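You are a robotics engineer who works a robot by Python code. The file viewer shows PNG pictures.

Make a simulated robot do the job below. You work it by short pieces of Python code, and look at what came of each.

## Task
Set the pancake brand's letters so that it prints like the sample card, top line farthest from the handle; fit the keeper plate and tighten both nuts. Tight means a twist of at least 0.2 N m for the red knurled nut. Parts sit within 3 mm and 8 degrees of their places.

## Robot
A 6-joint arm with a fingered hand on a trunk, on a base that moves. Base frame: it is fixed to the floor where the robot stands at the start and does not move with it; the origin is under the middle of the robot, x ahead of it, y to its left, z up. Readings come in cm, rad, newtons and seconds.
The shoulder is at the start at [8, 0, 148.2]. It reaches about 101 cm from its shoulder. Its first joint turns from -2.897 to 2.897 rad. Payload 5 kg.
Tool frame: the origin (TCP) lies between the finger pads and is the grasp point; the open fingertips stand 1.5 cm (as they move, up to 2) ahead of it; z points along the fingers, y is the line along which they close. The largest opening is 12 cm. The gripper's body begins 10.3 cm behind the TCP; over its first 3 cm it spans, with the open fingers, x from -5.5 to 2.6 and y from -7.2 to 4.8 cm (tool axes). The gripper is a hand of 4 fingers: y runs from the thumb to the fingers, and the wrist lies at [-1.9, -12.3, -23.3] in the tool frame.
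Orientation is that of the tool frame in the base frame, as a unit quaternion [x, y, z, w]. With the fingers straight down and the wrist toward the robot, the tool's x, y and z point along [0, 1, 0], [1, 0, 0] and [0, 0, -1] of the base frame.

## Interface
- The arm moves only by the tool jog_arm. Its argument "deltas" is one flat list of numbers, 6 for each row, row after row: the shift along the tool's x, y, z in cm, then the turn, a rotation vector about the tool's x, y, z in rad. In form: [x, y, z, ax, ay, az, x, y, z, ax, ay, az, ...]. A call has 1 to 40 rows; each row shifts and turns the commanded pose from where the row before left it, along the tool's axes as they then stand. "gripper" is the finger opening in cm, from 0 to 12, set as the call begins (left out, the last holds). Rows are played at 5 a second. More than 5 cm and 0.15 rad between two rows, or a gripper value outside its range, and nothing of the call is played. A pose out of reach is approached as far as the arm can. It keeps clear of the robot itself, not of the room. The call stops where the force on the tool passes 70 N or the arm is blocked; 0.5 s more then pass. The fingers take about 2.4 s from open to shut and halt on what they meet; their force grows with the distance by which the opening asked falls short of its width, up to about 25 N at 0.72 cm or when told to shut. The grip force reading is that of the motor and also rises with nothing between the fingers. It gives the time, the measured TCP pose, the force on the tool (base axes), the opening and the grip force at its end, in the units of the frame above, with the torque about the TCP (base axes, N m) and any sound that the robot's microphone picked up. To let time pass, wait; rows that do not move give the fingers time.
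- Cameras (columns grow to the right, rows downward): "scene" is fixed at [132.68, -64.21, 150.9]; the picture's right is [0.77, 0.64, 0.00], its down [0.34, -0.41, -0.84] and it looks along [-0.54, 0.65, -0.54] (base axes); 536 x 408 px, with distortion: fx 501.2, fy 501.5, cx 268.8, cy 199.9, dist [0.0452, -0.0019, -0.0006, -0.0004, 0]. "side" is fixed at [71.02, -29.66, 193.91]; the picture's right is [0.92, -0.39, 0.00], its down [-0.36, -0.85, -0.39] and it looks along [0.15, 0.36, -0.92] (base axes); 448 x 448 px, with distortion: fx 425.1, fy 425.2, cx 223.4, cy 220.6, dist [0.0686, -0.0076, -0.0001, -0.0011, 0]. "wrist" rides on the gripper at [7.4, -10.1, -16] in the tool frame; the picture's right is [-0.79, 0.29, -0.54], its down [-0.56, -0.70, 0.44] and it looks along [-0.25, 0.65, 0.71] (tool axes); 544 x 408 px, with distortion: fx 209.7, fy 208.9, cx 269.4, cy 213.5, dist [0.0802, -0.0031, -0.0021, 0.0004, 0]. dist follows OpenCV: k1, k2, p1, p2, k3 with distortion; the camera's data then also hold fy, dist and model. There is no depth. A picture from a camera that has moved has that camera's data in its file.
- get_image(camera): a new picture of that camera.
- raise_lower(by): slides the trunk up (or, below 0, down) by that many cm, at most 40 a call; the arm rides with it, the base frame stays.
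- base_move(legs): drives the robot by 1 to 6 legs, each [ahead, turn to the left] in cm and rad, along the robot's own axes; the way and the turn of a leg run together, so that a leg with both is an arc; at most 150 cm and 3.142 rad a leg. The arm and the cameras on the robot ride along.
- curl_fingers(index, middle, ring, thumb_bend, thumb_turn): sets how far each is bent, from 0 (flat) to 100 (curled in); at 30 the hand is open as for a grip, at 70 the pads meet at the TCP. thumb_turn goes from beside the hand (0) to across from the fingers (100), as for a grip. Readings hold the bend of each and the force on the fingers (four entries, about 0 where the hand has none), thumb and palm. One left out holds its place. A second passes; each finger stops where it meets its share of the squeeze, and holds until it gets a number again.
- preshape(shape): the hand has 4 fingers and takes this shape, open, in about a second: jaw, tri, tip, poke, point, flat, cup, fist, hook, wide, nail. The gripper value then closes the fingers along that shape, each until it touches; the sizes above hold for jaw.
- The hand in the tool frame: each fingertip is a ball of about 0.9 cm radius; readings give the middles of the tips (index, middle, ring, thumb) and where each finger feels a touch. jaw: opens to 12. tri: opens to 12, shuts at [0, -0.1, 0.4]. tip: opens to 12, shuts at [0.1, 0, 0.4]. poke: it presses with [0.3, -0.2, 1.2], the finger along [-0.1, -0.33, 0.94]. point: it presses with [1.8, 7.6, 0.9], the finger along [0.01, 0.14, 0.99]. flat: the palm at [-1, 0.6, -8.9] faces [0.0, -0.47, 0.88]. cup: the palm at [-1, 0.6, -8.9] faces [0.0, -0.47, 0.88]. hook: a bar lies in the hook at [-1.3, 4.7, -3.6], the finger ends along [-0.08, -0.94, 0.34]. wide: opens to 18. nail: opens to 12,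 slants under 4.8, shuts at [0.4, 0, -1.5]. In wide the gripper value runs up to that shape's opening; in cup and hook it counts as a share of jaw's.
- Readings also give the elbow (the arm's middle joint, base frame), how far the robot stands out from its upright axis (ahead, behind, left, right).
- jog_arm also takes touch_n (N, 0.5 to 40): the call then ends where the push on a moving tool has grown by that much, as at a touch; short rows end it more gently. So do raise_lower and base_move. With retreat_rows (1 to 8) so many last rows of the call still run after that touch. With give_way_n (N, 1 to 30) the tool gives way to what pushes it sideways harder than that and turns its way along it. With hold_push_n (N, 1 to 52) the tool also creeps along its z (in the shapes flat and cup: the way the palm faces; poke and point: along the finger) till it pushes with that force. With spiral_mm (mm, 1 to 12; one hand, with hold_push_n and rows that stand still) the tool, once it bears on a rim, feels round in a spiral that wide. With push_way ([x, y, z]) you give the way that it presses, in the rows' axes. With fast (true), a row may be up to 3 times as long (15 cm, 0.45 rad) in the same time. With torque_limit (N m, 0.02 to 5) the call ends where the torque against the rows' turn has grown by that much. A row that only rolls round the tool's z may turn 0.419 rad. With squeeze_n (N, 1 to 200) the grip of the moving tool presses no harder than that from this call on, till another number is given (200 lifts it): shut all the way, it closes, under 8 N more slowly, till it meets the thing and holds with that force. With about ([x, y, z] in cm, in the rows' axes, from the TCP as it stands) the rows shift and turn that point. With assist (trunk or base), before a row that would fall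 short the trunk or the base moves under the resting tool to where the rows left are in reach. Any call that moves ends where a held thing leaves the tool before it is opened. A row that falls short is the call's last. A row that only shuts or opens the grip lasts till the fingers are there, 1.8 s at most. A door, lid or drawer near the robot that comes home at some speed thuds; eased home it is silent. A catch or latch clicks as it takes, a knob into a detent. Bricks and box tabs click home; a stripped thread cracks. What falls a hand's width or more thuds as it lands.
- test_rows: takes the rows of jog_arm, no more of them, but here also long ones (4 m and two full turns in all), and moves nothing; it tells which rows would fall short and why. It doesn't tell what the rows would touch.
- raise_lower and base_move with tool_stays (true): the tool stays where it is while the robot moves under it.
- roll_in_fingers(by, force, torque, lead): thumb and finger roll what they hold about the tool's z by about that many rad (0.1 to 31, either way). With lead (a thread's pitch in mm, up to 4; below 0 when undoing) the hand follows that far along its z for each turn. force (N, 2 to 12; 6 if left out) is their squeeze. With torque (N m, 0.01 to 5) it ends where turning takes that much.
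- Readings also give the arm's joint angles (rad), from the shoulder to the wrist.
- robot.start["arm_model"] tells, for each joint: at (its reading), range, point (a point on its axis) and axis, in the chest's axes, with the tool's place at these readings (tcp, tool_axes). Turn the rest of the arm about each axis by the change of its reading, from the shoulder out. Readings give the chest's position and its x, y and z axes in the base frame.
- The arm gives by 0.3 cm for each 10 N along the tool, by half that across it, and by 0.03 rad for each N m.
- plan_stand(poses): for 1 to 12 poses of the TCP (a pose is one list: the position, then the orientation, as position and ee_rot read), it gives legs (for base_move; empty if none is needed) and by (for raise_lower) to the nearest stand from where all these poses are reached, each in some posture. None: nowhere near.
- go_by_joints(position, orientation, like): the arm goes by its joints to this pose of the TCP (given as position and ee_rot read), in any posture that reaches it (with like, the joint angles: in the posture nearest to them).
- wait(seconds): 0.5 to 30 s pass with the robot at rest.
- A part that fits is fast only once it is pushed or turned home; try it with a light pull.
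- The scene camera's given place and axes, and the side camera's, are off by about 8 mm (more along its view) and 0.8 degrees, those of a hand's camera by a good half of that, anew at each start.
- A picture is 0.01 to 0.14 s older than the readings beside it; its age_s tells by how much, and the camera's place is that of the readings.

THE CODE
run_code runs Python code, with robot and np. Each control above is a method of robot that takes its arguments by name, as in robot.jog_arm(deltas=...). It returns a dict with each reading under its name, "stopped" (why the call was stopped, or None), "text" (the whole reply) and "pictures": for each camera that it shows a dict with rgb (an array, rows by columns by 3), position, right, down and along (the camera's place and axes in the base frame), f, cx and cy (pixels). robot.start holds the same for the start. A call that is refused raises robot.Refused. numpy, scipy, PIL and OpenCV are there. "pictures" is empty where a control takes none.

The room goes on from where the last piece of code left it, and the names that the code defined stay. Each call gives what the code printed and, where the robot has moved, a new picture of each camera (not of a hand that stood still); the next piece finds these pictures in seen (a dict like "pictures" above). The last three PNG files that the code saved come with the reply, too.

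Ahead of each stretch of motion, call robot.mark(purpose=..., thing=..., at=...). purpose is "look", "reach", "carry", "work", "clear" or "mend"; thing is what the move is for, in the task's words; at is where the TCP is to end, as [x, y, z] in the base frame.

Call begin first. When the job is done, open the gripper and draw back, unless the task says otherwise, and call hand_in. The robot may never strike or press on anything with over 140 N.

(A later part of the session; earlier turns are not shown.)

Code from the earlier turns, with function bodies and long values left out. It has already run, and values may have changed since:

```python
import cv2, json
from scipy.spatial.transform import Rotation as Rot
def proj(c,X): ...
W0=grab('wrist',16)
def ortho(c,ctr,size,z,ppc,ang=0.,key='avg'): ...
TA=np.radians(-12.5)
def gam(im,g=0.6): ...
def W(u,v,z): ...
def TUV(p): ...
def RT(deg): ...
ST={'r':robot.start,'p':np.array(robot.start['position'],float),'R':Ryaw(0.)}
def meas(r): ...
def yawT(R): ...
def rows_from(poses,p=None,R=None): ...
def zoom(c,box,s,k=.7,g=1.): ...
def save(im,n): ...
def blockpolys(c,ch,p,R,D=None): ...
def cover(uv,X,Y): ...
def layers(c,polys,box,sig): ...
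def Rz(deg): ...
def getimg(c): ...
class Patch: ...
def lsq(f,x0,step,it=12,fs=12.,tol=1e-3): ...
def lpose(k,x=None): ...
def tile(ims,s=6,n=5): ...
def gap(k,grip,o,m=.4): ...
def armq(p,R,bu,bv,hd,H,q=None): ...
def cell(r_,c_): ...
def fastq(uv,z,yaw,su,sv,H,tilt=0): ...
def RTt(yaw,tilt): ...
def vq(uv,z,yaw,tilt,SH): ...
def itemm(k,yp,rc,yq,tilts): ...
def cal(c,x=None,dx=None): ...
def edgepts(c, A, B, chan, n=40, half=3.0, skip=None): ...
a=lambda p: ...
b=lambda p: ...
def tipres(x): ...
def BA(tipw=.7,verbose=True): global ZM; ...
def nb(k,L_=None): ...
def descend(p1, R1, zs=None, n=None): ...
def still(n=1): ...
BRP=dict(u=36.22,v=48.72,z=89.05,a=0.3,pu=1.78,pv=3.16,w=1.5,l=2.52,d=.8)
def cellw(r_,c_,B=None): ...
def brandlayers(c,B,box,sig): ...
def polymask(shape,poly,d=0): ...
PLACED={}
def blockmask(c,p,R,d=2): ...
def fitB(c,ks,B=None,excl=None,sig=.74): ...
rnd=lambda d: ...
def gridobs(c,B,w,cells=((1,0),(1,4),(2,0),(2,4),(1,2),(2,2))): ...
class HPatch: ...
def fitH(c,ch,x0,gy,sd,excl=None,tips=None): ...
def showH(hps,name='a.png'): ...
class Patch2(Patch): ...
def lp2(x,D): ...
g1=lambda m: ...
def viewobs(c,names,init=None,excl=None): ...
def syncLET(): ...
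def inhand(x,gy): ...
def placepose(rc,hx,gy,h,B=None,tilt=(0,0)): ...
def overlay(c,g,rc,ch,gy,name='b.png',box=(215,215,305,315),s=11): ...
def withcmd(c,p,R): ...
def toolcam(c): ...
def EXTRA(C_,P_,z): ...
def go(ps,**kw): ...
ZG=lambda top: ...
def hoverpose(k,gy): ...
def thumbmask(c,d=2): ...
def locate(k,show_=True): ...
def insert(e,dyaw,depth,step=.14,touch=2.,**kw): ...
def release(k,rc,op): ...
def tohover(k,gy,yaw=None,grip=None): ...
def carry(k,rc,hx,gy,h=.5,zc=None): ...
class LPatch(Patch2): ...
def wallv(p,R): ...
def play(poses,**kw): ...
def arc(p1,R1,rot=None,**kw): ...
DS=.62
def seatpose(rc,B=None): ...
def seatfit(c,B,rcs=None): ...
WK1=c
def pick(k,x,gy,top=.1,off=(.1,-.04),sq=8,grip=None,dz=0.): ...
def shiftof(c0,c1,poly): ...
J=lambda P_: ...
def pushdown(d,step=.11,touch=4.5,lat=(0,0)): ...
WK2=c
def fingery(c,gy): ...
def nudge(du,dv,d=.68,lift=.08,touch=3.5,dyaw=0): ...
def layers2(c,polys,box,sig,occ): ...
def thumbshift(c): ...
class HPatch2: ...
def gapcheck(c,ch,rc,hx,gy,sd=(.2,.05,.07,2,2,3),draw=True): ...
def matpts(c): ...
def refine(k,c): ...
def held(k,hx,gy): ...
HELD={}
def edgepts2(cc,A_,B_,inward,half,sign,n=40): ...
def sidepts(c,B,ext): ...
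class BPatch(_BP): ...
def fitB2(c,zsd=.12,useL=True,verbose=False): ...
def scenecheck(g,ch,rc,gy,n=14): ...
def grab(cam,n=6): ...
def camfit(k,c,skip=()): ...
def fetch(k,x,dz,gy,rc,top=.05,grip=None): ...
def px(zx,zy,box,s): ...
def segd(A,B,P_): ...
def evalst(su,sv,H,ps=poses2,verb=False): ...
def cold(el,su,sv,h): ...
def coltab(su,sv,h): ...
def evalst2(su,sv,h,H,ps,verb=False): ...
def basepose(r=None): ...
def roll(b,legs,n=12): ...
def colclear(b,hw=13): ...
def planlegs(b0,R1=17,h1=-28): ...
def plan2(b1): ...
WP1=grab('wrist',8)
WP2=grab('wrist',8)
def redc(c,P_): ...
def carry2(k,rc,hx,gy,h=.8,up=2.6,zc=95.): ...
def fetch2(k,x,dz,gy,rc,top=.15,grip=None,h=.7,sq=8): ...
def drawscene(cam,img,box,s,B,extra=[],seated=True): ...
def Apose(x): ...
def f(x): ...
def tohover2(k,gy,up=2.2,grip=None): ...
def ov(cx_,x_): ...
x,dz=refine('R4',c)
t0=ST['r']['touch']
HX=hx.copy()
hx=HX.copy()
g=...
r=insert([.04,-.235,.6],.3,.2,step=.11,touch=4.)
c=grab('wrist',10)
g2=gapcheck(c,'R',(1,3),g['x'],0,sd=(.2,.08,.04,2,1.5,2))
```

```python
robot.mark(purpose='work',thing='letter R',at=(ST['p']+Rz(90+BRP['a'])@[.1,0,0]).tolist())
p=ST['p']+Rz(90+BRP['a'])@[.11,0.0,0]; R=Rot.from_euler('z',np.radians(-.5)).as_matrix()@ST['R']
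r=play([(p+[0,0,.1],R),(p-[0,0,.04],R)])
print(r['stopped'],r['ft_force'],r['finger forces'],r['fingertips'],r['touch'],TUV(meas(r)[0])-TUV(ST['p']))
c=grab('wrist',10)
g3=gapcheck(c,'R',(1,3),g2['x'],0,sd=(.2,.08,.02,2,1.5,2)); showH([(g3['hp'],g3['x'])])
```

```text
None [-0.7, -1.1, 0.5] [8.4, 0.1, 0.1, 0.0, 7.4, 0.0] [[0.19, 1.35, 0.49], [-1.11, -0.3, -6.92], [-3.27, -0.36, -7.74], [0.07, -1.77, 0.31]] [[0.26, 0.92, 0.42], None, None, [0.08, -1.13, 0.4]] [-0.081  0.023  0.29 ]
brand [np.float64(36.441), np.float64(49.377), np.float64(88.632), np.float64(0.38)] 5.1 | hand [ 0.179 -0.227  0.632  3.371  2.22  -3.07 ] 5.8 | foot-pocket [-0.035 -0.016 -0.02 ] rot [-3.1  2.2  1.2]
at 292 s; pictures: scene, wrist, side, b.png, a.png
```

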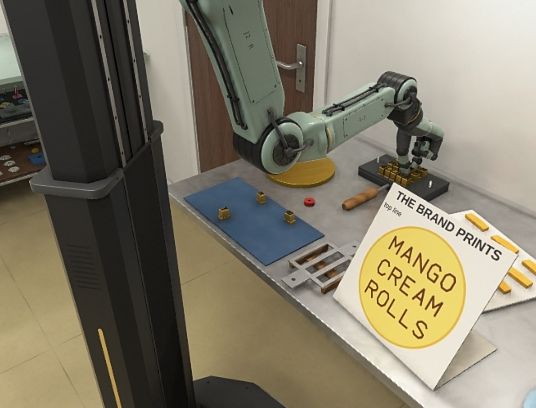

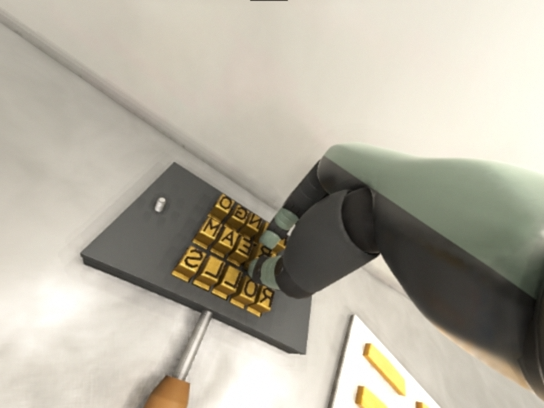

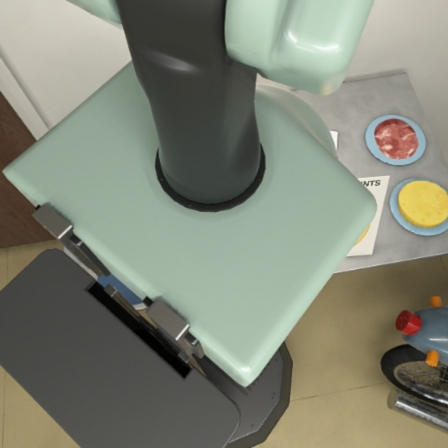

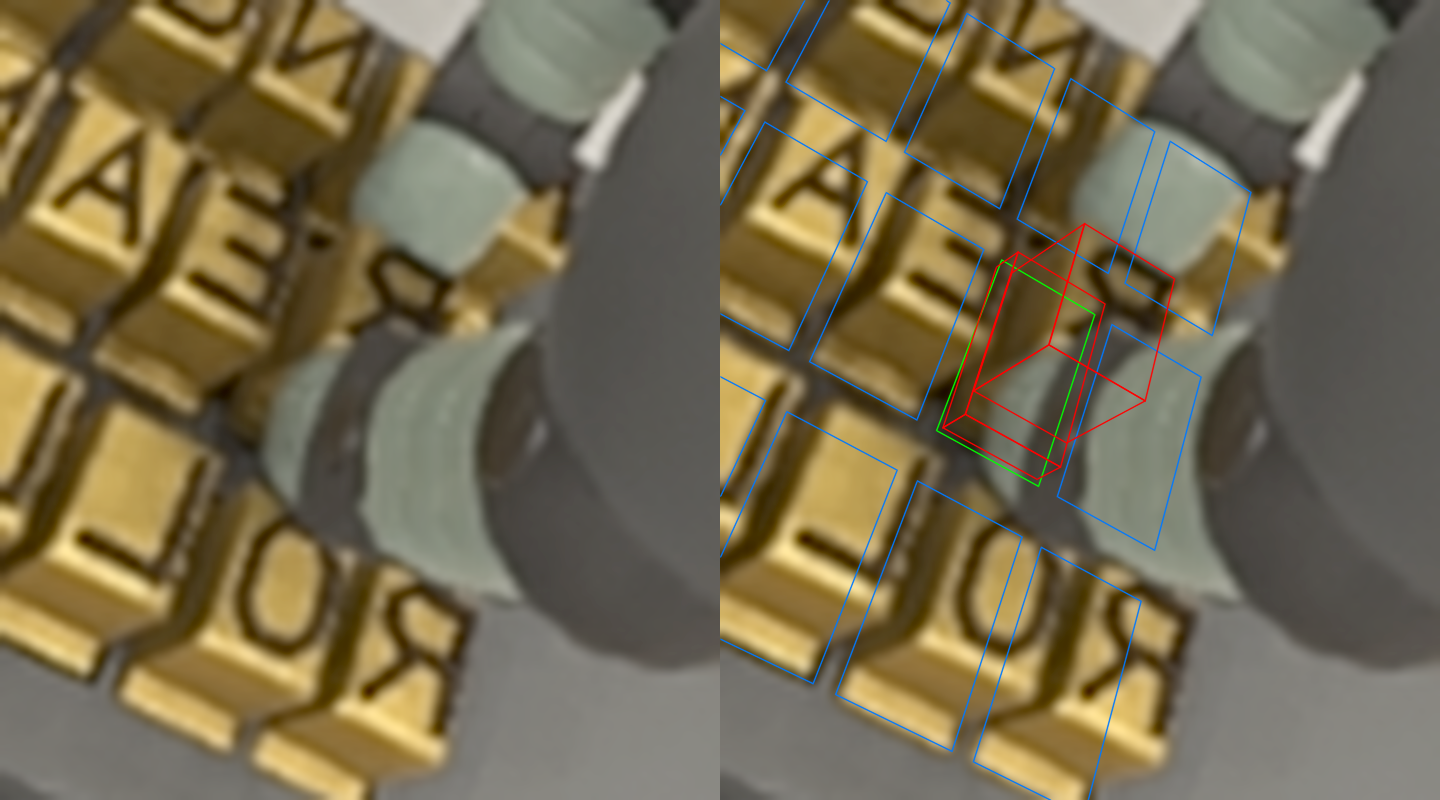

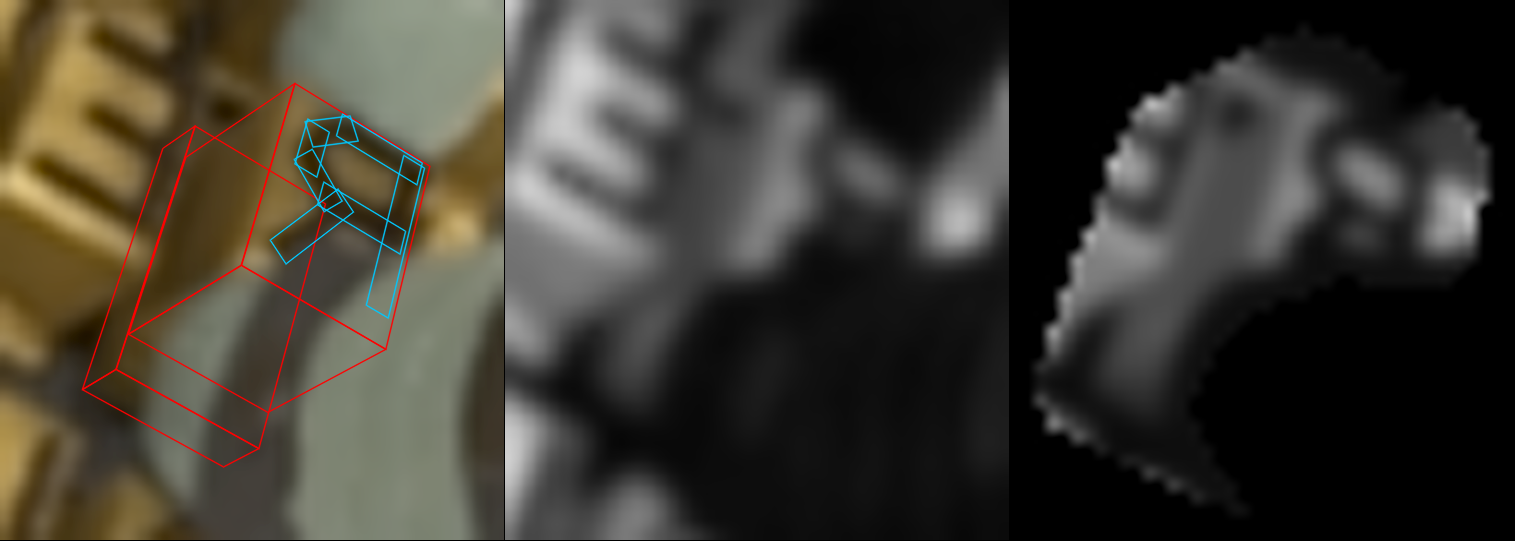

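```python
robot.mark(purpose='clear',thing='letter R',at=(ST['p']+[0,0,2]).tolist())
r=play(still(),gripper=2.0); print(r['stopped'],r['opening'],r['ft_force'],r['finger forces'],r.get('touch'),r['fingertips'],r.get('sound'))
c=grab('wrist',8); Bn,rb,bp=fitB2(c); cc=cal(c)
bx=(225,225,305,305); im=zoom(c,bx,11,g=.8)
save(np.hstack([im,drawscene(cc,im,bx,11,Bn,[('R',cellw(1,3,Bn)-[0,0,DS],Rz(90+Bn['a']))])]),'a.png')
```

```text
None 2.13 [-0.2, -1.0, 3.1] [4.8, 0.1, 0.1, 0.0, 4.1, 0.1] [[0.53, 2.06, 0.83], None, None, [0.44, -2.55, 0.9]] [[0.15, 1.54, 0.45], [-1.11, -0.3, -6.92], [-3.27, -0.36, -7.74], [0.13, -1.99, 0.3]] None
at 294 s; pictures: scene, wrist, side, a.png
```

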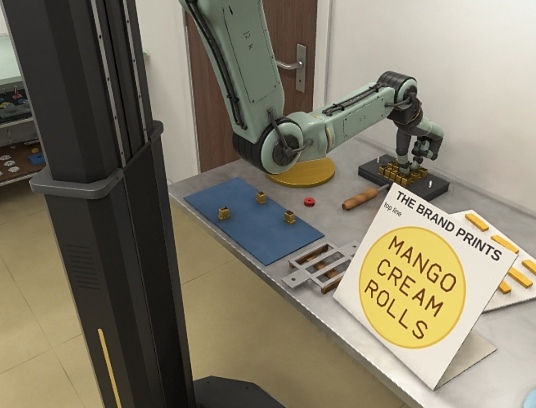

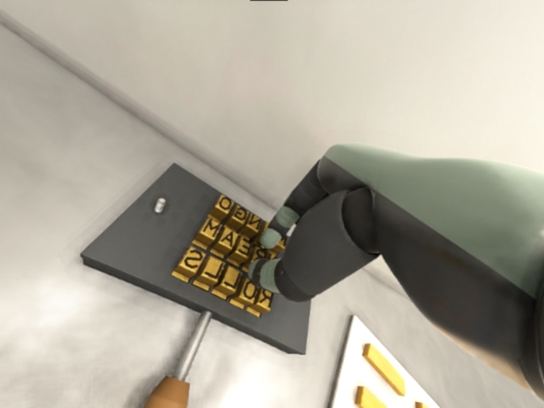

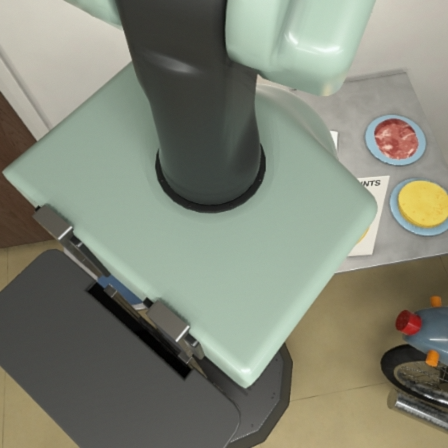

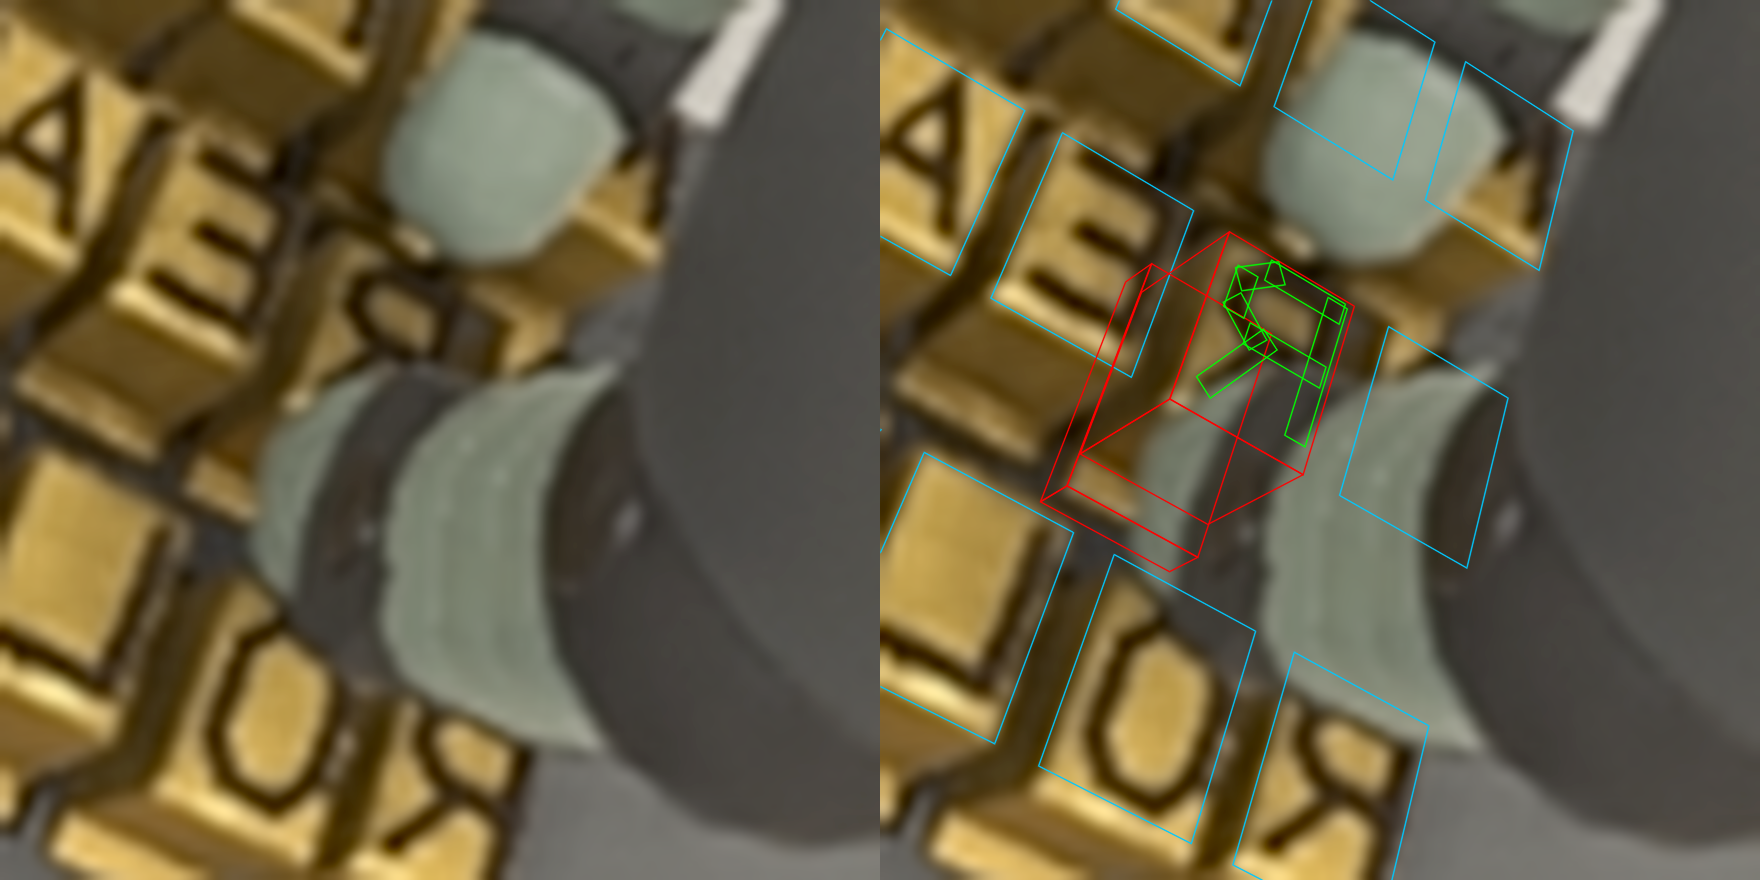

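```python
PLACED[(1,3)]='R'; WB1=c
ims=[]
for n in ['WK1','WK2','WK3']:
    cc=cal(globals()[n]); im=ortho(cc,W(49,10.2,88.25),(13,22),88.25,45,TA); im=np.ascontiguousarray(gam(im,1.6))
    for i in range(-6,7):
        x_=int((6.5+i)*45); cv2.line(im,(x_,0),(x_,12),(255,0,0),1); cv2.putText(im,str(49+i),(x_-10,26),0,.4,(255,0,0),1)
    for j in range(0,21):
        y_=int((11+10.2-j)*45); cv2.line(im,(0,y_),(12,y_),(255,0,0),1); cv2.putText(im,str(j),(14,y_+4),0,.4,(255,0,0),1)
    ims.append(im)
save(np.hstack(ims),'a.png')
save(np.hstack([zoom(WK1,(0,120,200,330),4.5,g=1.5)[:940],zoom(WK2,(135,120,290,240),6,g=1.2).repeat(1,0)[:720].tolist() and np.vstack([zoom(WK2,(135,120,290,240),6,g=1.2),np.zeros((220,930,3),np.uint8)])]),'b.png')
```

```text
at 294 s; pictures: a.png, b.png
```

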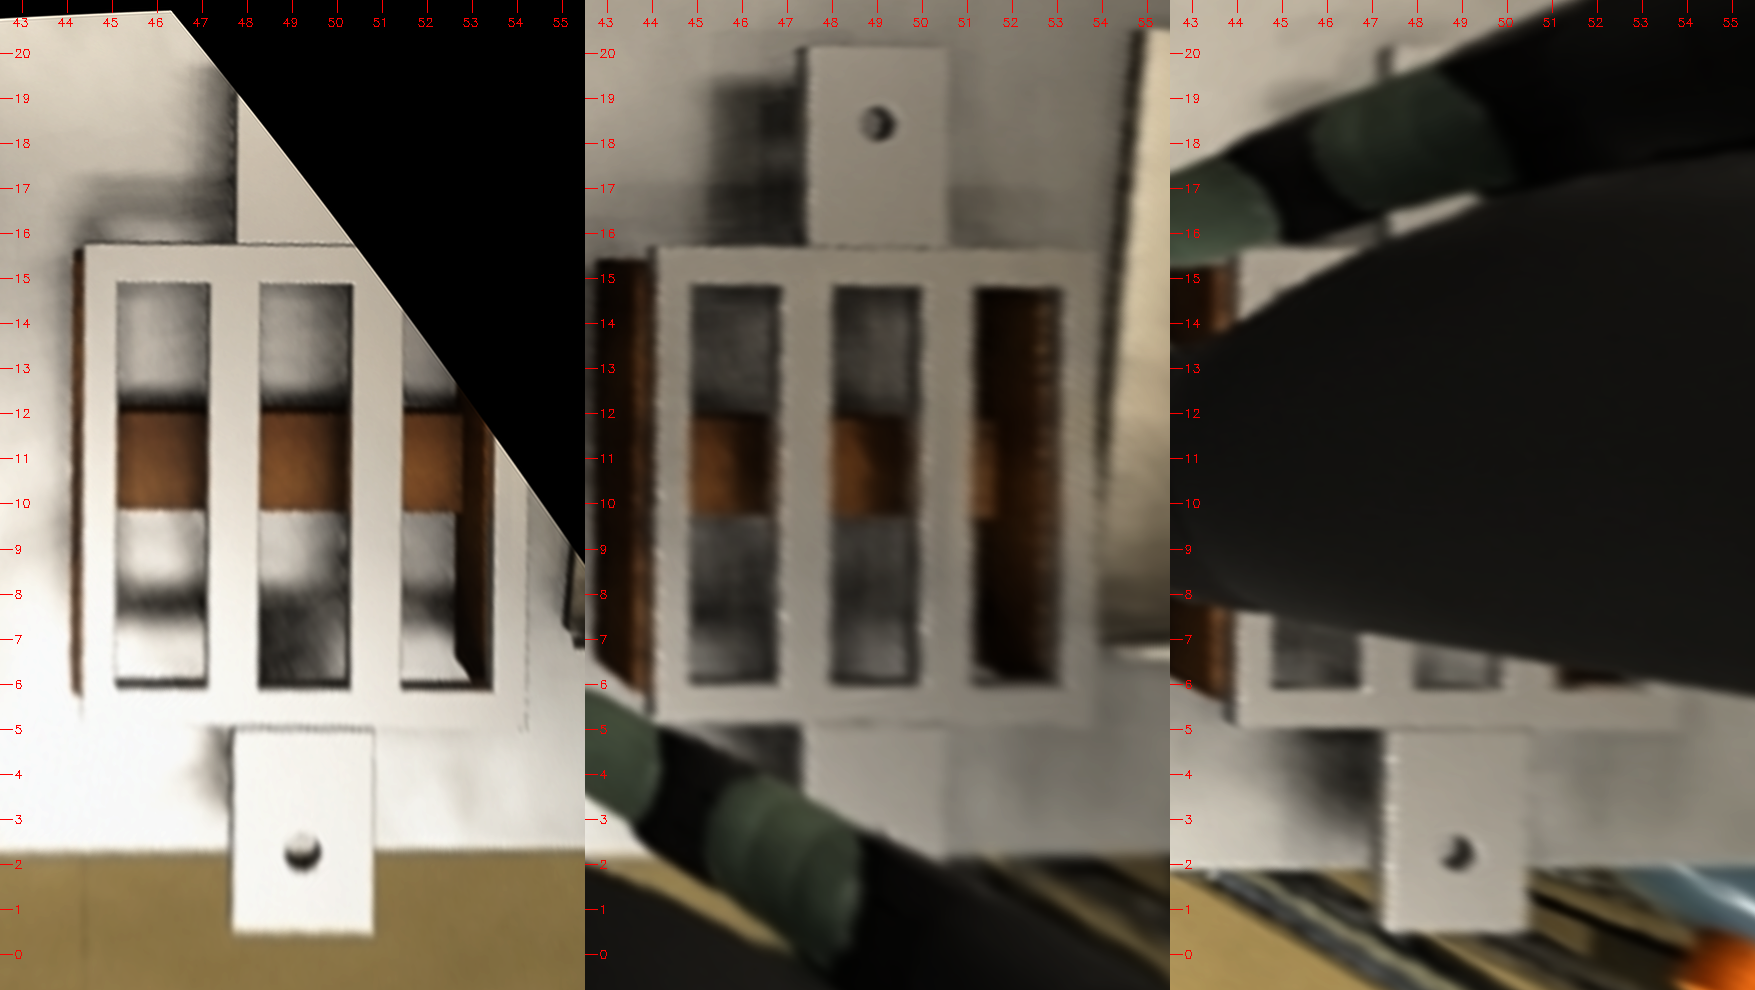

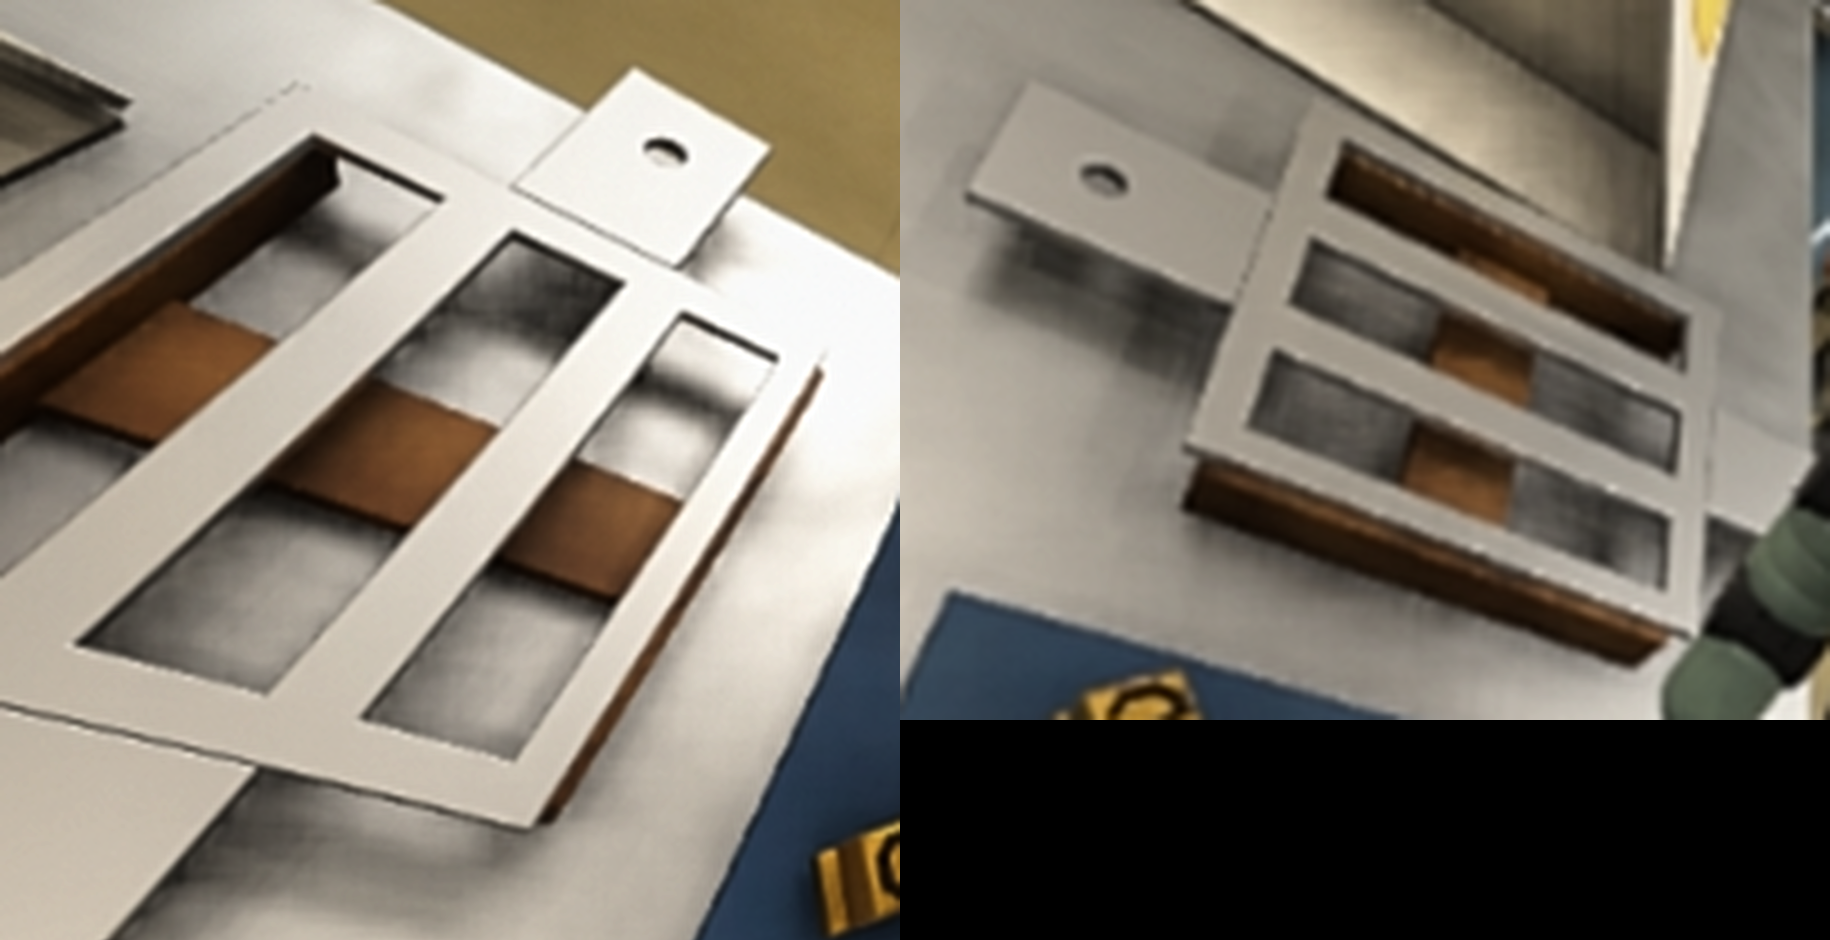

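```python
print(thumbshift(HELD['C']),thumbshift(WP1),thumbshift(WP2))
bx=(235,220,305,295)
def gr(cx_):
    im=zoom(cx_,bx,8,g=.8).copy()
    for i in range(0,600,80): cv2.line(im,(0,i),(559,i),(255,255,255),1); cv2.line(im,(i,0),(i,599),(255,255,255),1)
    return im
save(np.hstack([gr(HELD['C']),gr(WP1),gr(WP2)]),'a.png')
for cx_ in (HELD['C'],WP1,WP2): print(cx_['st']['time_s'],cx_['st']['ft_force'],cx_['st']['touch'],cx_['st']['fingertips'])
```

```text
[ 0.473 -1.194] [ 0.623 -1.574] [ 0.272 -1.796]
199.0 [0.0, -0.2, -0.3] [[0.14, 0.72, 0.32], None, None, [0.05, -0.69, 0.31]] [[0.17, 1.32, 0.49], [-1.16, -0.36, -6.25], [-3.25, -0.77, -7.09], [0.03, -1.51, 0.28]]
201.7 [-0.1, 0.3, -0.3] [[0.24, 0.67, 0.57], None, None, [0.12, -0.72, 0.4]] [[0.17, 1.32, 0.49], [-1.15, -0.34, -6.95], [-3.32, -0.43, -7.77], [0.03, -1.51, 0.28]]
234.1 [-0.4, 0.1, -1.0] [[0.19, 0.69, 0.59], None, None, [0.03, -0.72, 0.43]] [[0.23, 1.3, 0.56], [-1.15, -0.34, -6.95], [-3.32, -0.43, -7.77], [0.17, -1.41, 0.34]]
at 294 s; pictures: a.png
```

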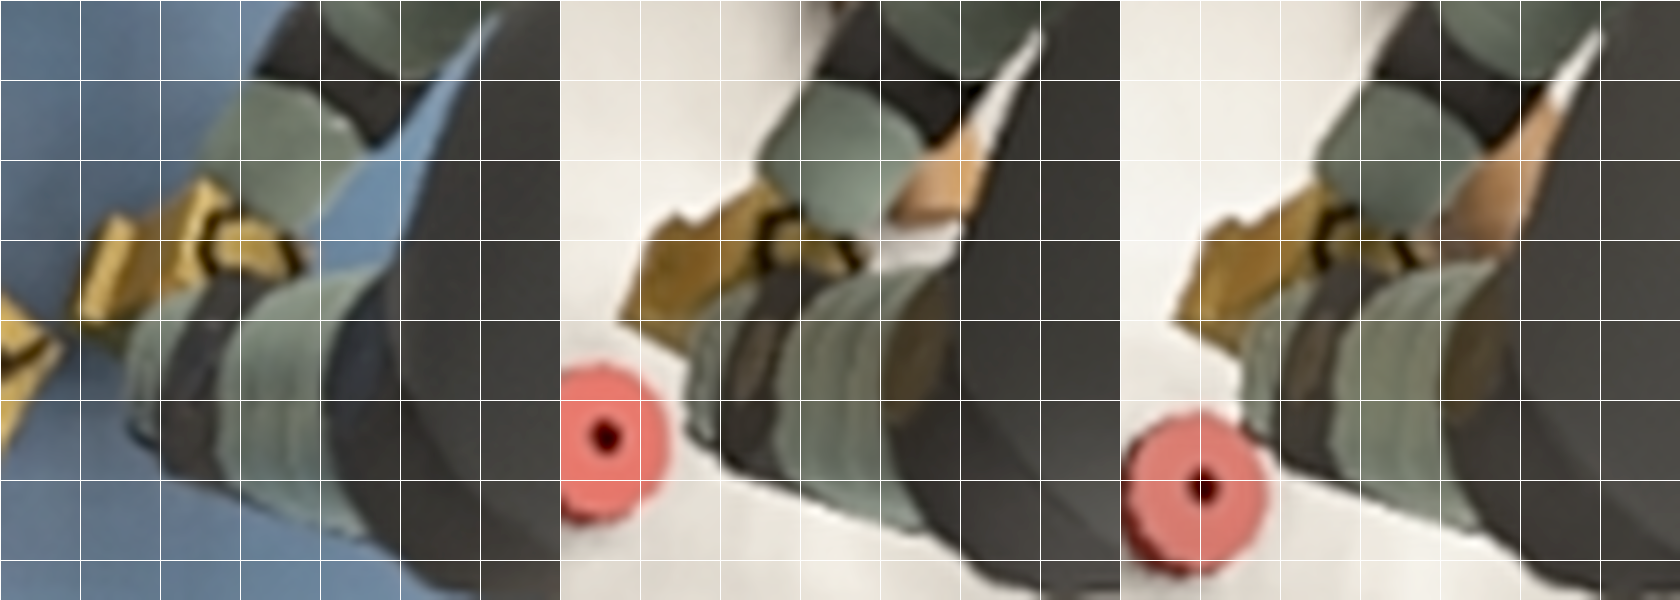

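```python
def sideview(cx_,xp,y0=-10,y1=10,z0=-10,z1=3,s=45):
    tc=toolcam(cx_); Y,Z=np.meshgrid(np.arange(y0,y1,1/s),np.arange(z0,z1,1/s)); P_=np.stack([np.full(Y.size,xp),Y.ravel(),Z.ravel()],1)
    uv=proj(tc,P_).reshape(*Y.shape,2).astype(np.float32); im=cv2.remap(getimg(cx_).astype(np.float32),uv[...,0],uv[...,1],cv2.INTER_CUBIC); im=np.ascontiguousarray(gam(np.clip(im,0,255).astype(np.uint8),.7))
    for y in range(y0,y1,1): cv2.line(im,(int((y-y0)*s),0),(int((y-y0)*s),im.shape[0]),(255,0,0) if y%2==0 else (255,180,180),1); cv2.putText(im,str(y),(int((y-y0)*s)+2,12),0,.4,(255,255,0),1)
    for z in range(z0,z1,1): cv2.line(im,(0,int((z-z0)*s)),(im.shape[1],int((z-z0)*s)),(255,0,0) if z%2==0 else (255,180,180),1); cv2.putText(im,str(z),(2,int((z-z0)*s)+12),0,.4,(255,255,0),1)
    return im
W0['cam']='wrist'
save(np.hstack([sideview(W0,0,-11,0,s=70),sideview(W0,.8,0,11,s=70)]),'a.png')
save(np.hstack([sideview(WB1,0,-8,0,s=70),sideview(WB1,.2,0,8,s=70)]),'b.png')
```

```text
at 294 s; pictures: a.png, b.png
```

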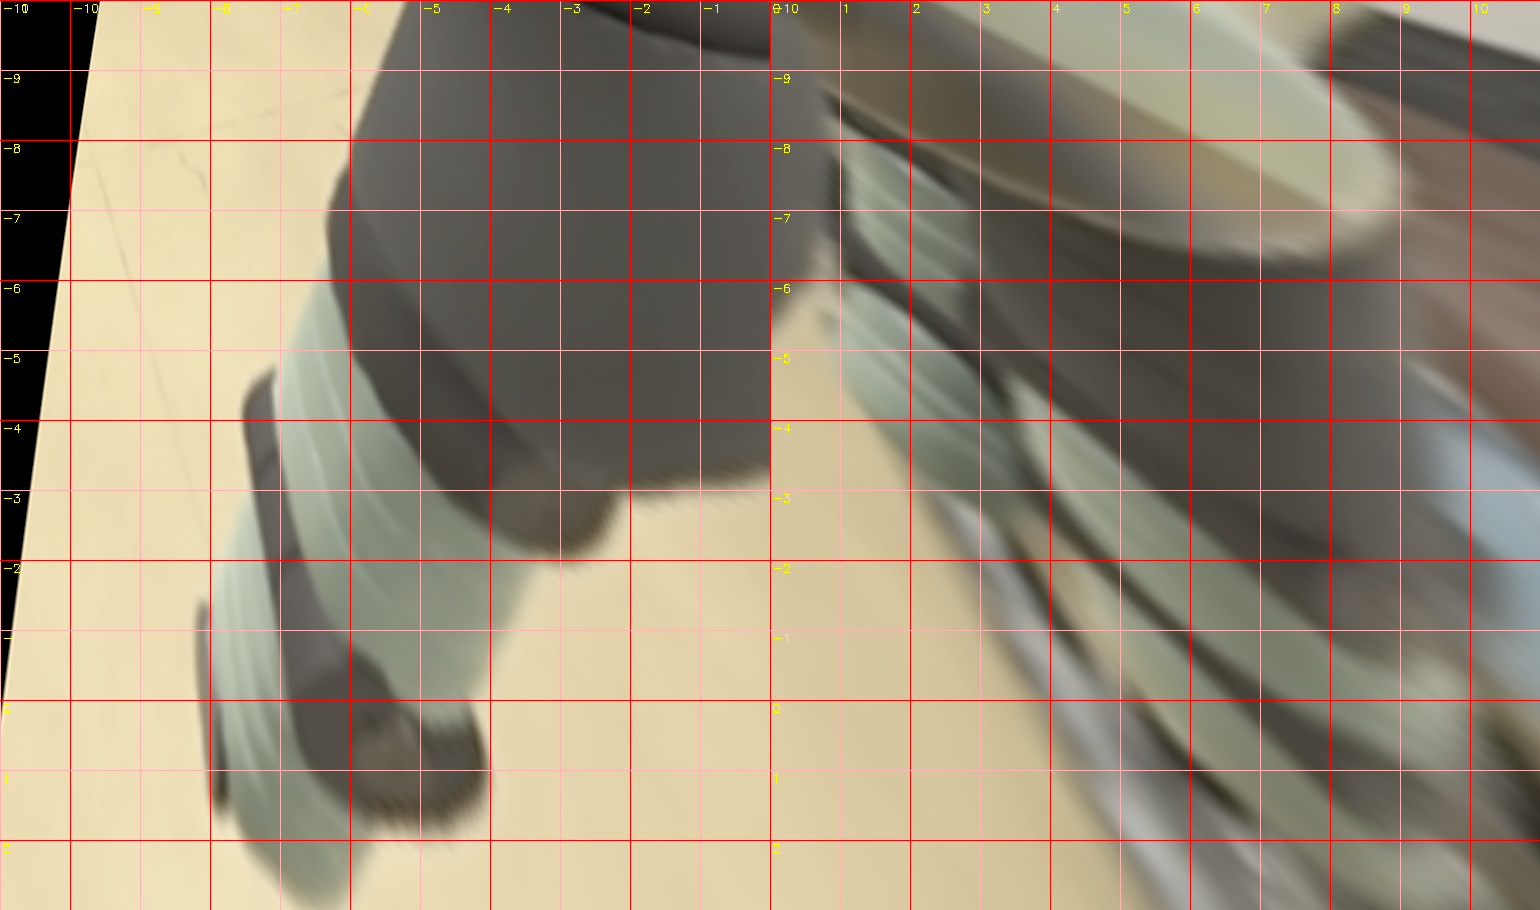

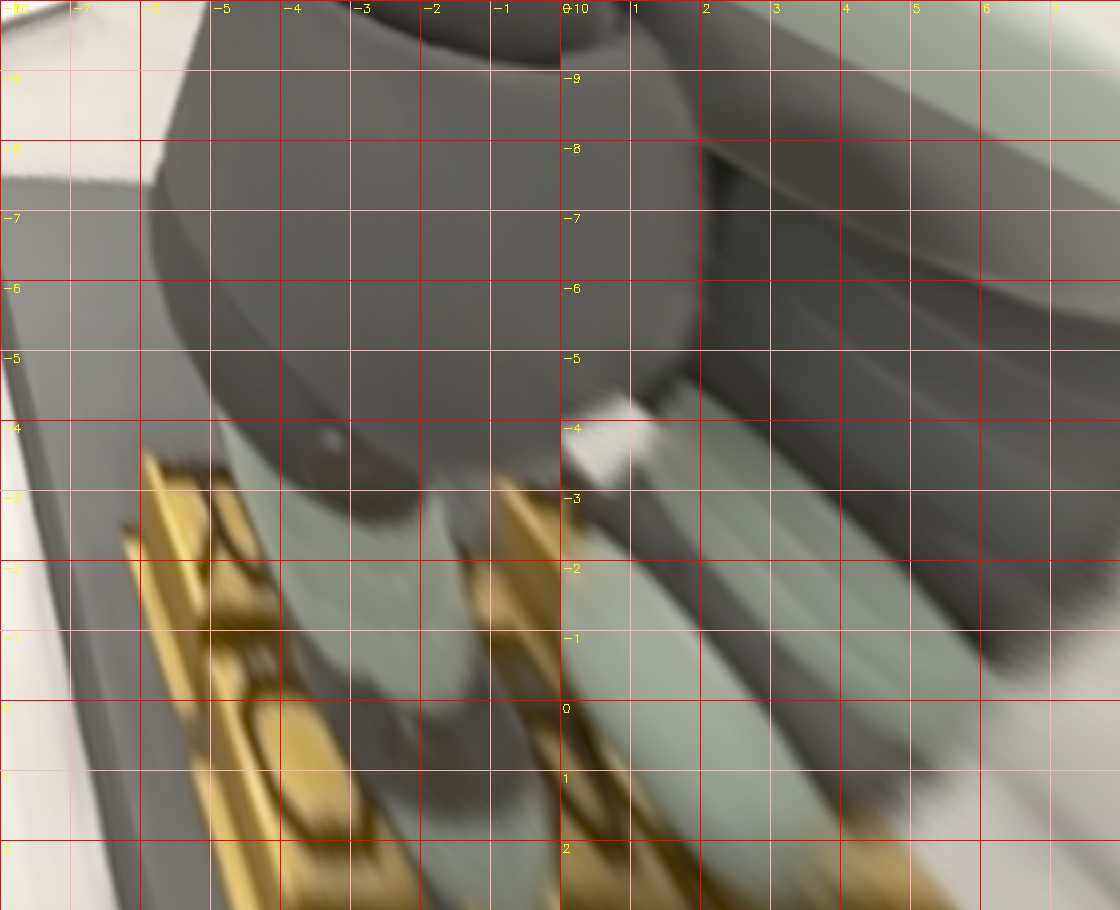

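```python
ps3=[('kpick',(49,10.3),88.3,114),('kpickh',(49,10.3),93,114),('kmid',(44,25),95,80),('kplace',(36.45,49.3),90,21.5),('kplaceh',(36.45,49.3),94,21.5),('n1',(28.95,24.24),88,100),('n2',(5.45,48.27),88,110),('sR',(44.6,49.3),90,110),('sR2',(44.6,49.3),90,30),('sR3',(44.6,49.3),90,150),('sL',(28.3,49.3),90,110),('sL2',(28.3,49.3),90,30),('sL3',(28.3,49.3),90,160)]
b0=basepose(); print(b0)
res=[]
for s_ in range(-24,0,2):
    for t_ in (-.5,-.35,-.2,0,.2,.4,.6):
        b=roll(b0,[[s_,t_]])[-1]; su,sv=b[0]+8*np.cos(np.radians(b[2])),b[1]+8*np.sin(np.radians(b[2]))
        o=evalst2(su,sv,b[2],153.1,ps3); res.append((s_,t_,round(su,1),round(sv,1),round(o.min(),2),ps3[o.argmin()][0],round(min(colclear(bb) for bb in roll(b0,[[s_,t_]])),1)))
res.sort(key=lambda r_:-r_[4]); [print(r_) for r_ in res[:12]]
b=roll(b0,[[-14,0]])[-1]; _=evalst2(b[0]+8*np.cos(np.radians(b[2])),b[1]+8*np.sin(np.radians(b[2])),b[2],153.1,ps3,True)
print(robot.test_rows(deltas=rows_from([(ST['p']+[0,0,4],ST['R']),(W(49,10.3,93),RT(114)),(W(49,10.3,88.3),RT(114))]))['text'])
```

```text
[ 34.188 -12.927  40.518]
(-8, 0.2, np.float64(33.6), np.float64(-12.4), np.float64(0.06), 'kpick', np.float64(9.5))
(-8, 0.4, np.float64(32.9), np.float64(-12.0), np.float64(0.02), 'n1', np.float64(9.5))
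(-8, -0.35, np.float64(34.8), np.float64(-14.2), np.float64(0.01), 'sR3', np.float64(8.3))
(-8, 0, np.float64(34.2), np.float64(-12.9), np.float64(0.0), 'kpick', np.float64(9.5))
(-8, -0.5, np.float64(34.9), np.float64(-14.8), np.float64(-0.01), 'sR3', np.float64(5.8))
(-8, -0.2, np.float64(34.6), np.float64(-13.6), np.float64(-0.01), 'kpick', np.float64(9.5))
(-10, 0.2, np.float64(32.2), np.float64(-13.8), np.float64(-0.02), 'sR3', np.float64(9.5))
(-10, 0.4, np.float64(31.6), np.float64(-13.6), np.float64(-0.02), 'sR3', np.float64(9.5))
(-10, 0, np.float64(32.7), np.float64(-14.2), np.float64(-0.03), 'sR3', np.float64(9.5))
(-10, 0.6, np.float64(31.0), np.float64(-13.5), np.float64(-0.03), 'sR3', np.float64(9.5))
(-10, -0.2, np.float64(33.0), np.float64(-14.7), np.float64(-0.04), 'sR3', np.float64(9.5))
(-8, 0.6, np.float64(32.1), np.float64(-11.9), np.float64(-0.04), 'n1', np.float64(9.5))
kpick 0.54 card 17.7 col 14.8 elbow [ 26.9 -18.5 112.3]
kpickh 0.42 card 20.0 col 15.1 elbow [ 27.1 -18.4 112.3]
kmid 0.87 card 17.8 col 17.0 elbow [ 29.2 -17.8 112.2]
kplace 0.13 card 32.1 col 36.4 elbow [ 27.9  10.1 122.3]
kplaceh 0.23 card 32.2 col 35.6 elbow [ 27.9   9.1 121.5]
n1 1.08 card 24.8 col 14.6 elbow [ 29.1 -21.5 112.5]
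n2 0.18 card 38.8 col 30.1 elbow [ 22.   6. 120.]
sR 0.16 card 16.4 col 40.8 elbow [ 38.8   7.3 121.4]
sR2 0.19 card 26.2 col 37.0 elbow [ 31.9   8.2 120.9]
sR3 -0.18 card 20.9 col 50.0 elbow [ 43.6  15.5 132.2]
sL 0.31 card 25.7 col 33.9 elbow [ 31.5   4.7 118.4]
sL2 0.15 card 35.7 col 33.9 elbow [ 24.8   8.9 121.6]
sL3 -0.07 card 28.1 col 46.7 elbow [ 35.5  17.5 131.7]
would fall short: row 2, 3 (row 2: the arm would meet the robot's body; short by 19.1 cm and 0.209 rad; no clear posture reaches the last pose from here; it does with the base 10.0 cm ahead and 0.0 to the left; it does with the tool turned by [-0.436, 0.297, 0.0] rad about the base axes; with assist the robot looks for a place from which the rows are in reach)
fingertips at the last pose, as now bent (base frame): [[91.7, 3.1, 88.0], [93.4, 1.6, 95.3], [95.5, 1.9, 96.2], [92.5, -0.3, 88.1]]
at 294 s; pictures: scene, wrist, side
```

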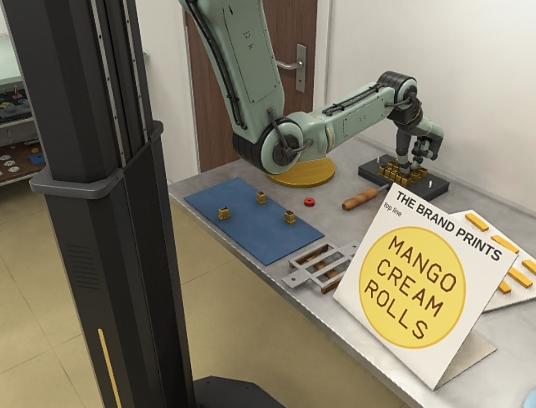

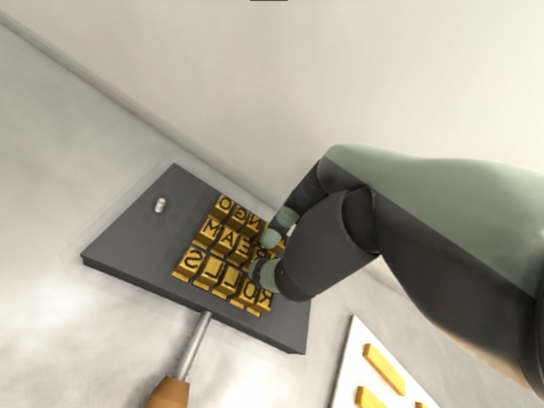

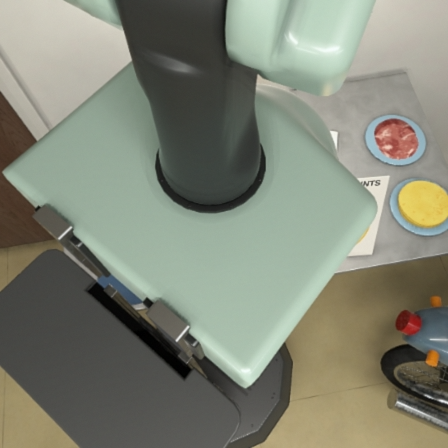

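```python
hd=np.r_[np.cos(ST['r']['robot x, y, heading'][2]),np.sin(ST['r']['robot x, y, heading'][2]),0]
def tst(s_,dH,seq):
    off=hd*s_+[0,0,-dH]; ps=[(ST['p']+[0,0,4],ST['R'])]+[(W(*uv,z)+off,RT(yw)) for n,uv,z,yw in seq]
    t=robot.test_rows(deltas=rows_from(ps))['text']; return t.split('\n')[0][:170]
seqA=[('a',(44,25),95,105),('a',(49,10.3),93,114),('a',(49,10.3),88.3,114),('a',(48,13),94,112),('a',(42,30),95,70),('a',(36.45,49.3),94,21.5),('a',(36.45,49.3),89.5,21.5)]
seqB=[('a',(28.95,24.24),88,100),('a',(44.6,49.3),93,110),('a',(44.6,49.3),89,110),('a',(44.6,49.3),89,130),('a',(44.6,49.3),89,20),('a',(5.45,48.27),88,110),('a',(28.3,49.3),89,130),('a',(28.3,49.3),89,20)]
for s_ in (9,11,13):
    for dH in (0,-4): print(s_,dH,'|',tst(s_,dH,seqA),'|',tst(s_,dH,seqB))
```

```text
9 0 | would fall short: row 3, 4, 5, 6, 7, 8 (row 3: the arm would meet the robot's body; short by 1.2 cm and 0.017 rad; another posture of the arm reaches the last pose; with  | every row is in reach
9 -4 | would fall short: row 4 (row 4: the arm would meet the robot's body; short by 2.6 cm and 0.0 rad; another posture of the arm reaches the last pose; with assist the robot  | every row is in reach
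11 0 | every row is in reach | every row is in reach
11 -4 | every row is in reach | every row is in reach
13 0 | every row is in reach | every row is in reach
13 -4 | every row is in reach | every row is in reach
at 294 s; pictures: scene, wrist, side
```

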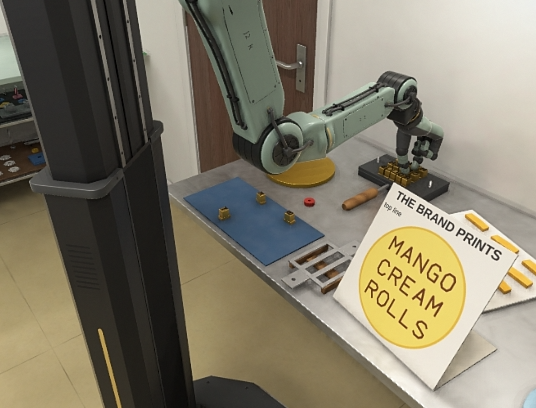

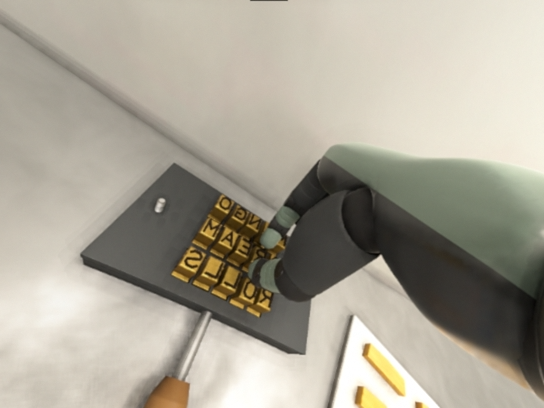

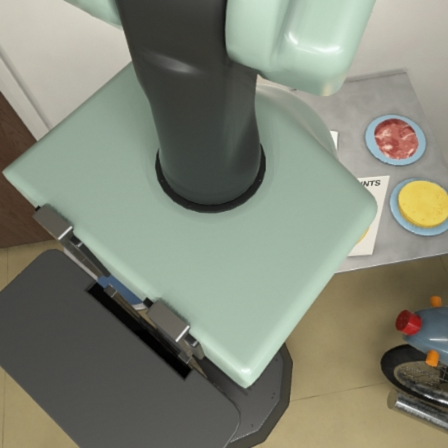

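```python
p1=W(41.5,39,96.5); R1=RT(96)
robot.mark(purpose='reach',thing='keeper plate',at=W(49,10.3,88.3).tolist())
r=go(arc(p1,R1,up=2.0,down=0,zc=96.5,rot=np.array([0,0,np.radians(96-yawT(ST['R']))]))); print(r['stopped'],TUV(meas(r)[0])-TUV(ST['p']))
c=grab('wrist',12); WL=c; Cx=grab('scene',14); CL=Cx
Bn,rb,bp=fitB2(c,verbose=True); cc=cal(c); print({k:round(Bn[k],3) for k in 'uvza'})
q=proj(cc,cellw(1,2,Bn))[0].astype(int); bx=(max(0,q[0]-75),q[1]-60,q[0]+75,q[1]+60)
save(np.hstack([zoom(c,bx,7,g=.8),cv2.resize(zoom(Cx,(368,140,438,200),14,g=.8),(980,840))]),'a.png')
im=ortho(cc,cellw(1,2,Bn),(12,11),Bn['z']-DS+2.3,70,TA); save(np.hstack([im,im[:,::-1]]),'b.png')
```

```text
None [-0.077 -0.102  0.16 ]
   edges {'L': (40, 0.004), 'N': (21, -0.006), 'F': (9, 0.007)} letters {(0, 0): [-0.04, -0.01], (0, 4): [-0.04, 0.02], (2, 0): [-0.04, 0.03], (2, 4): [0.0, 0.01], (1, 0): [-0.02, -0.04]}
{'u': np.float64(36.476), 'v': np.float64(49.323), 'z': np.float64(88.646), 'a': np.float64(0.432)}
at 296 s; pictures: scene, wrist, side, b.png
```

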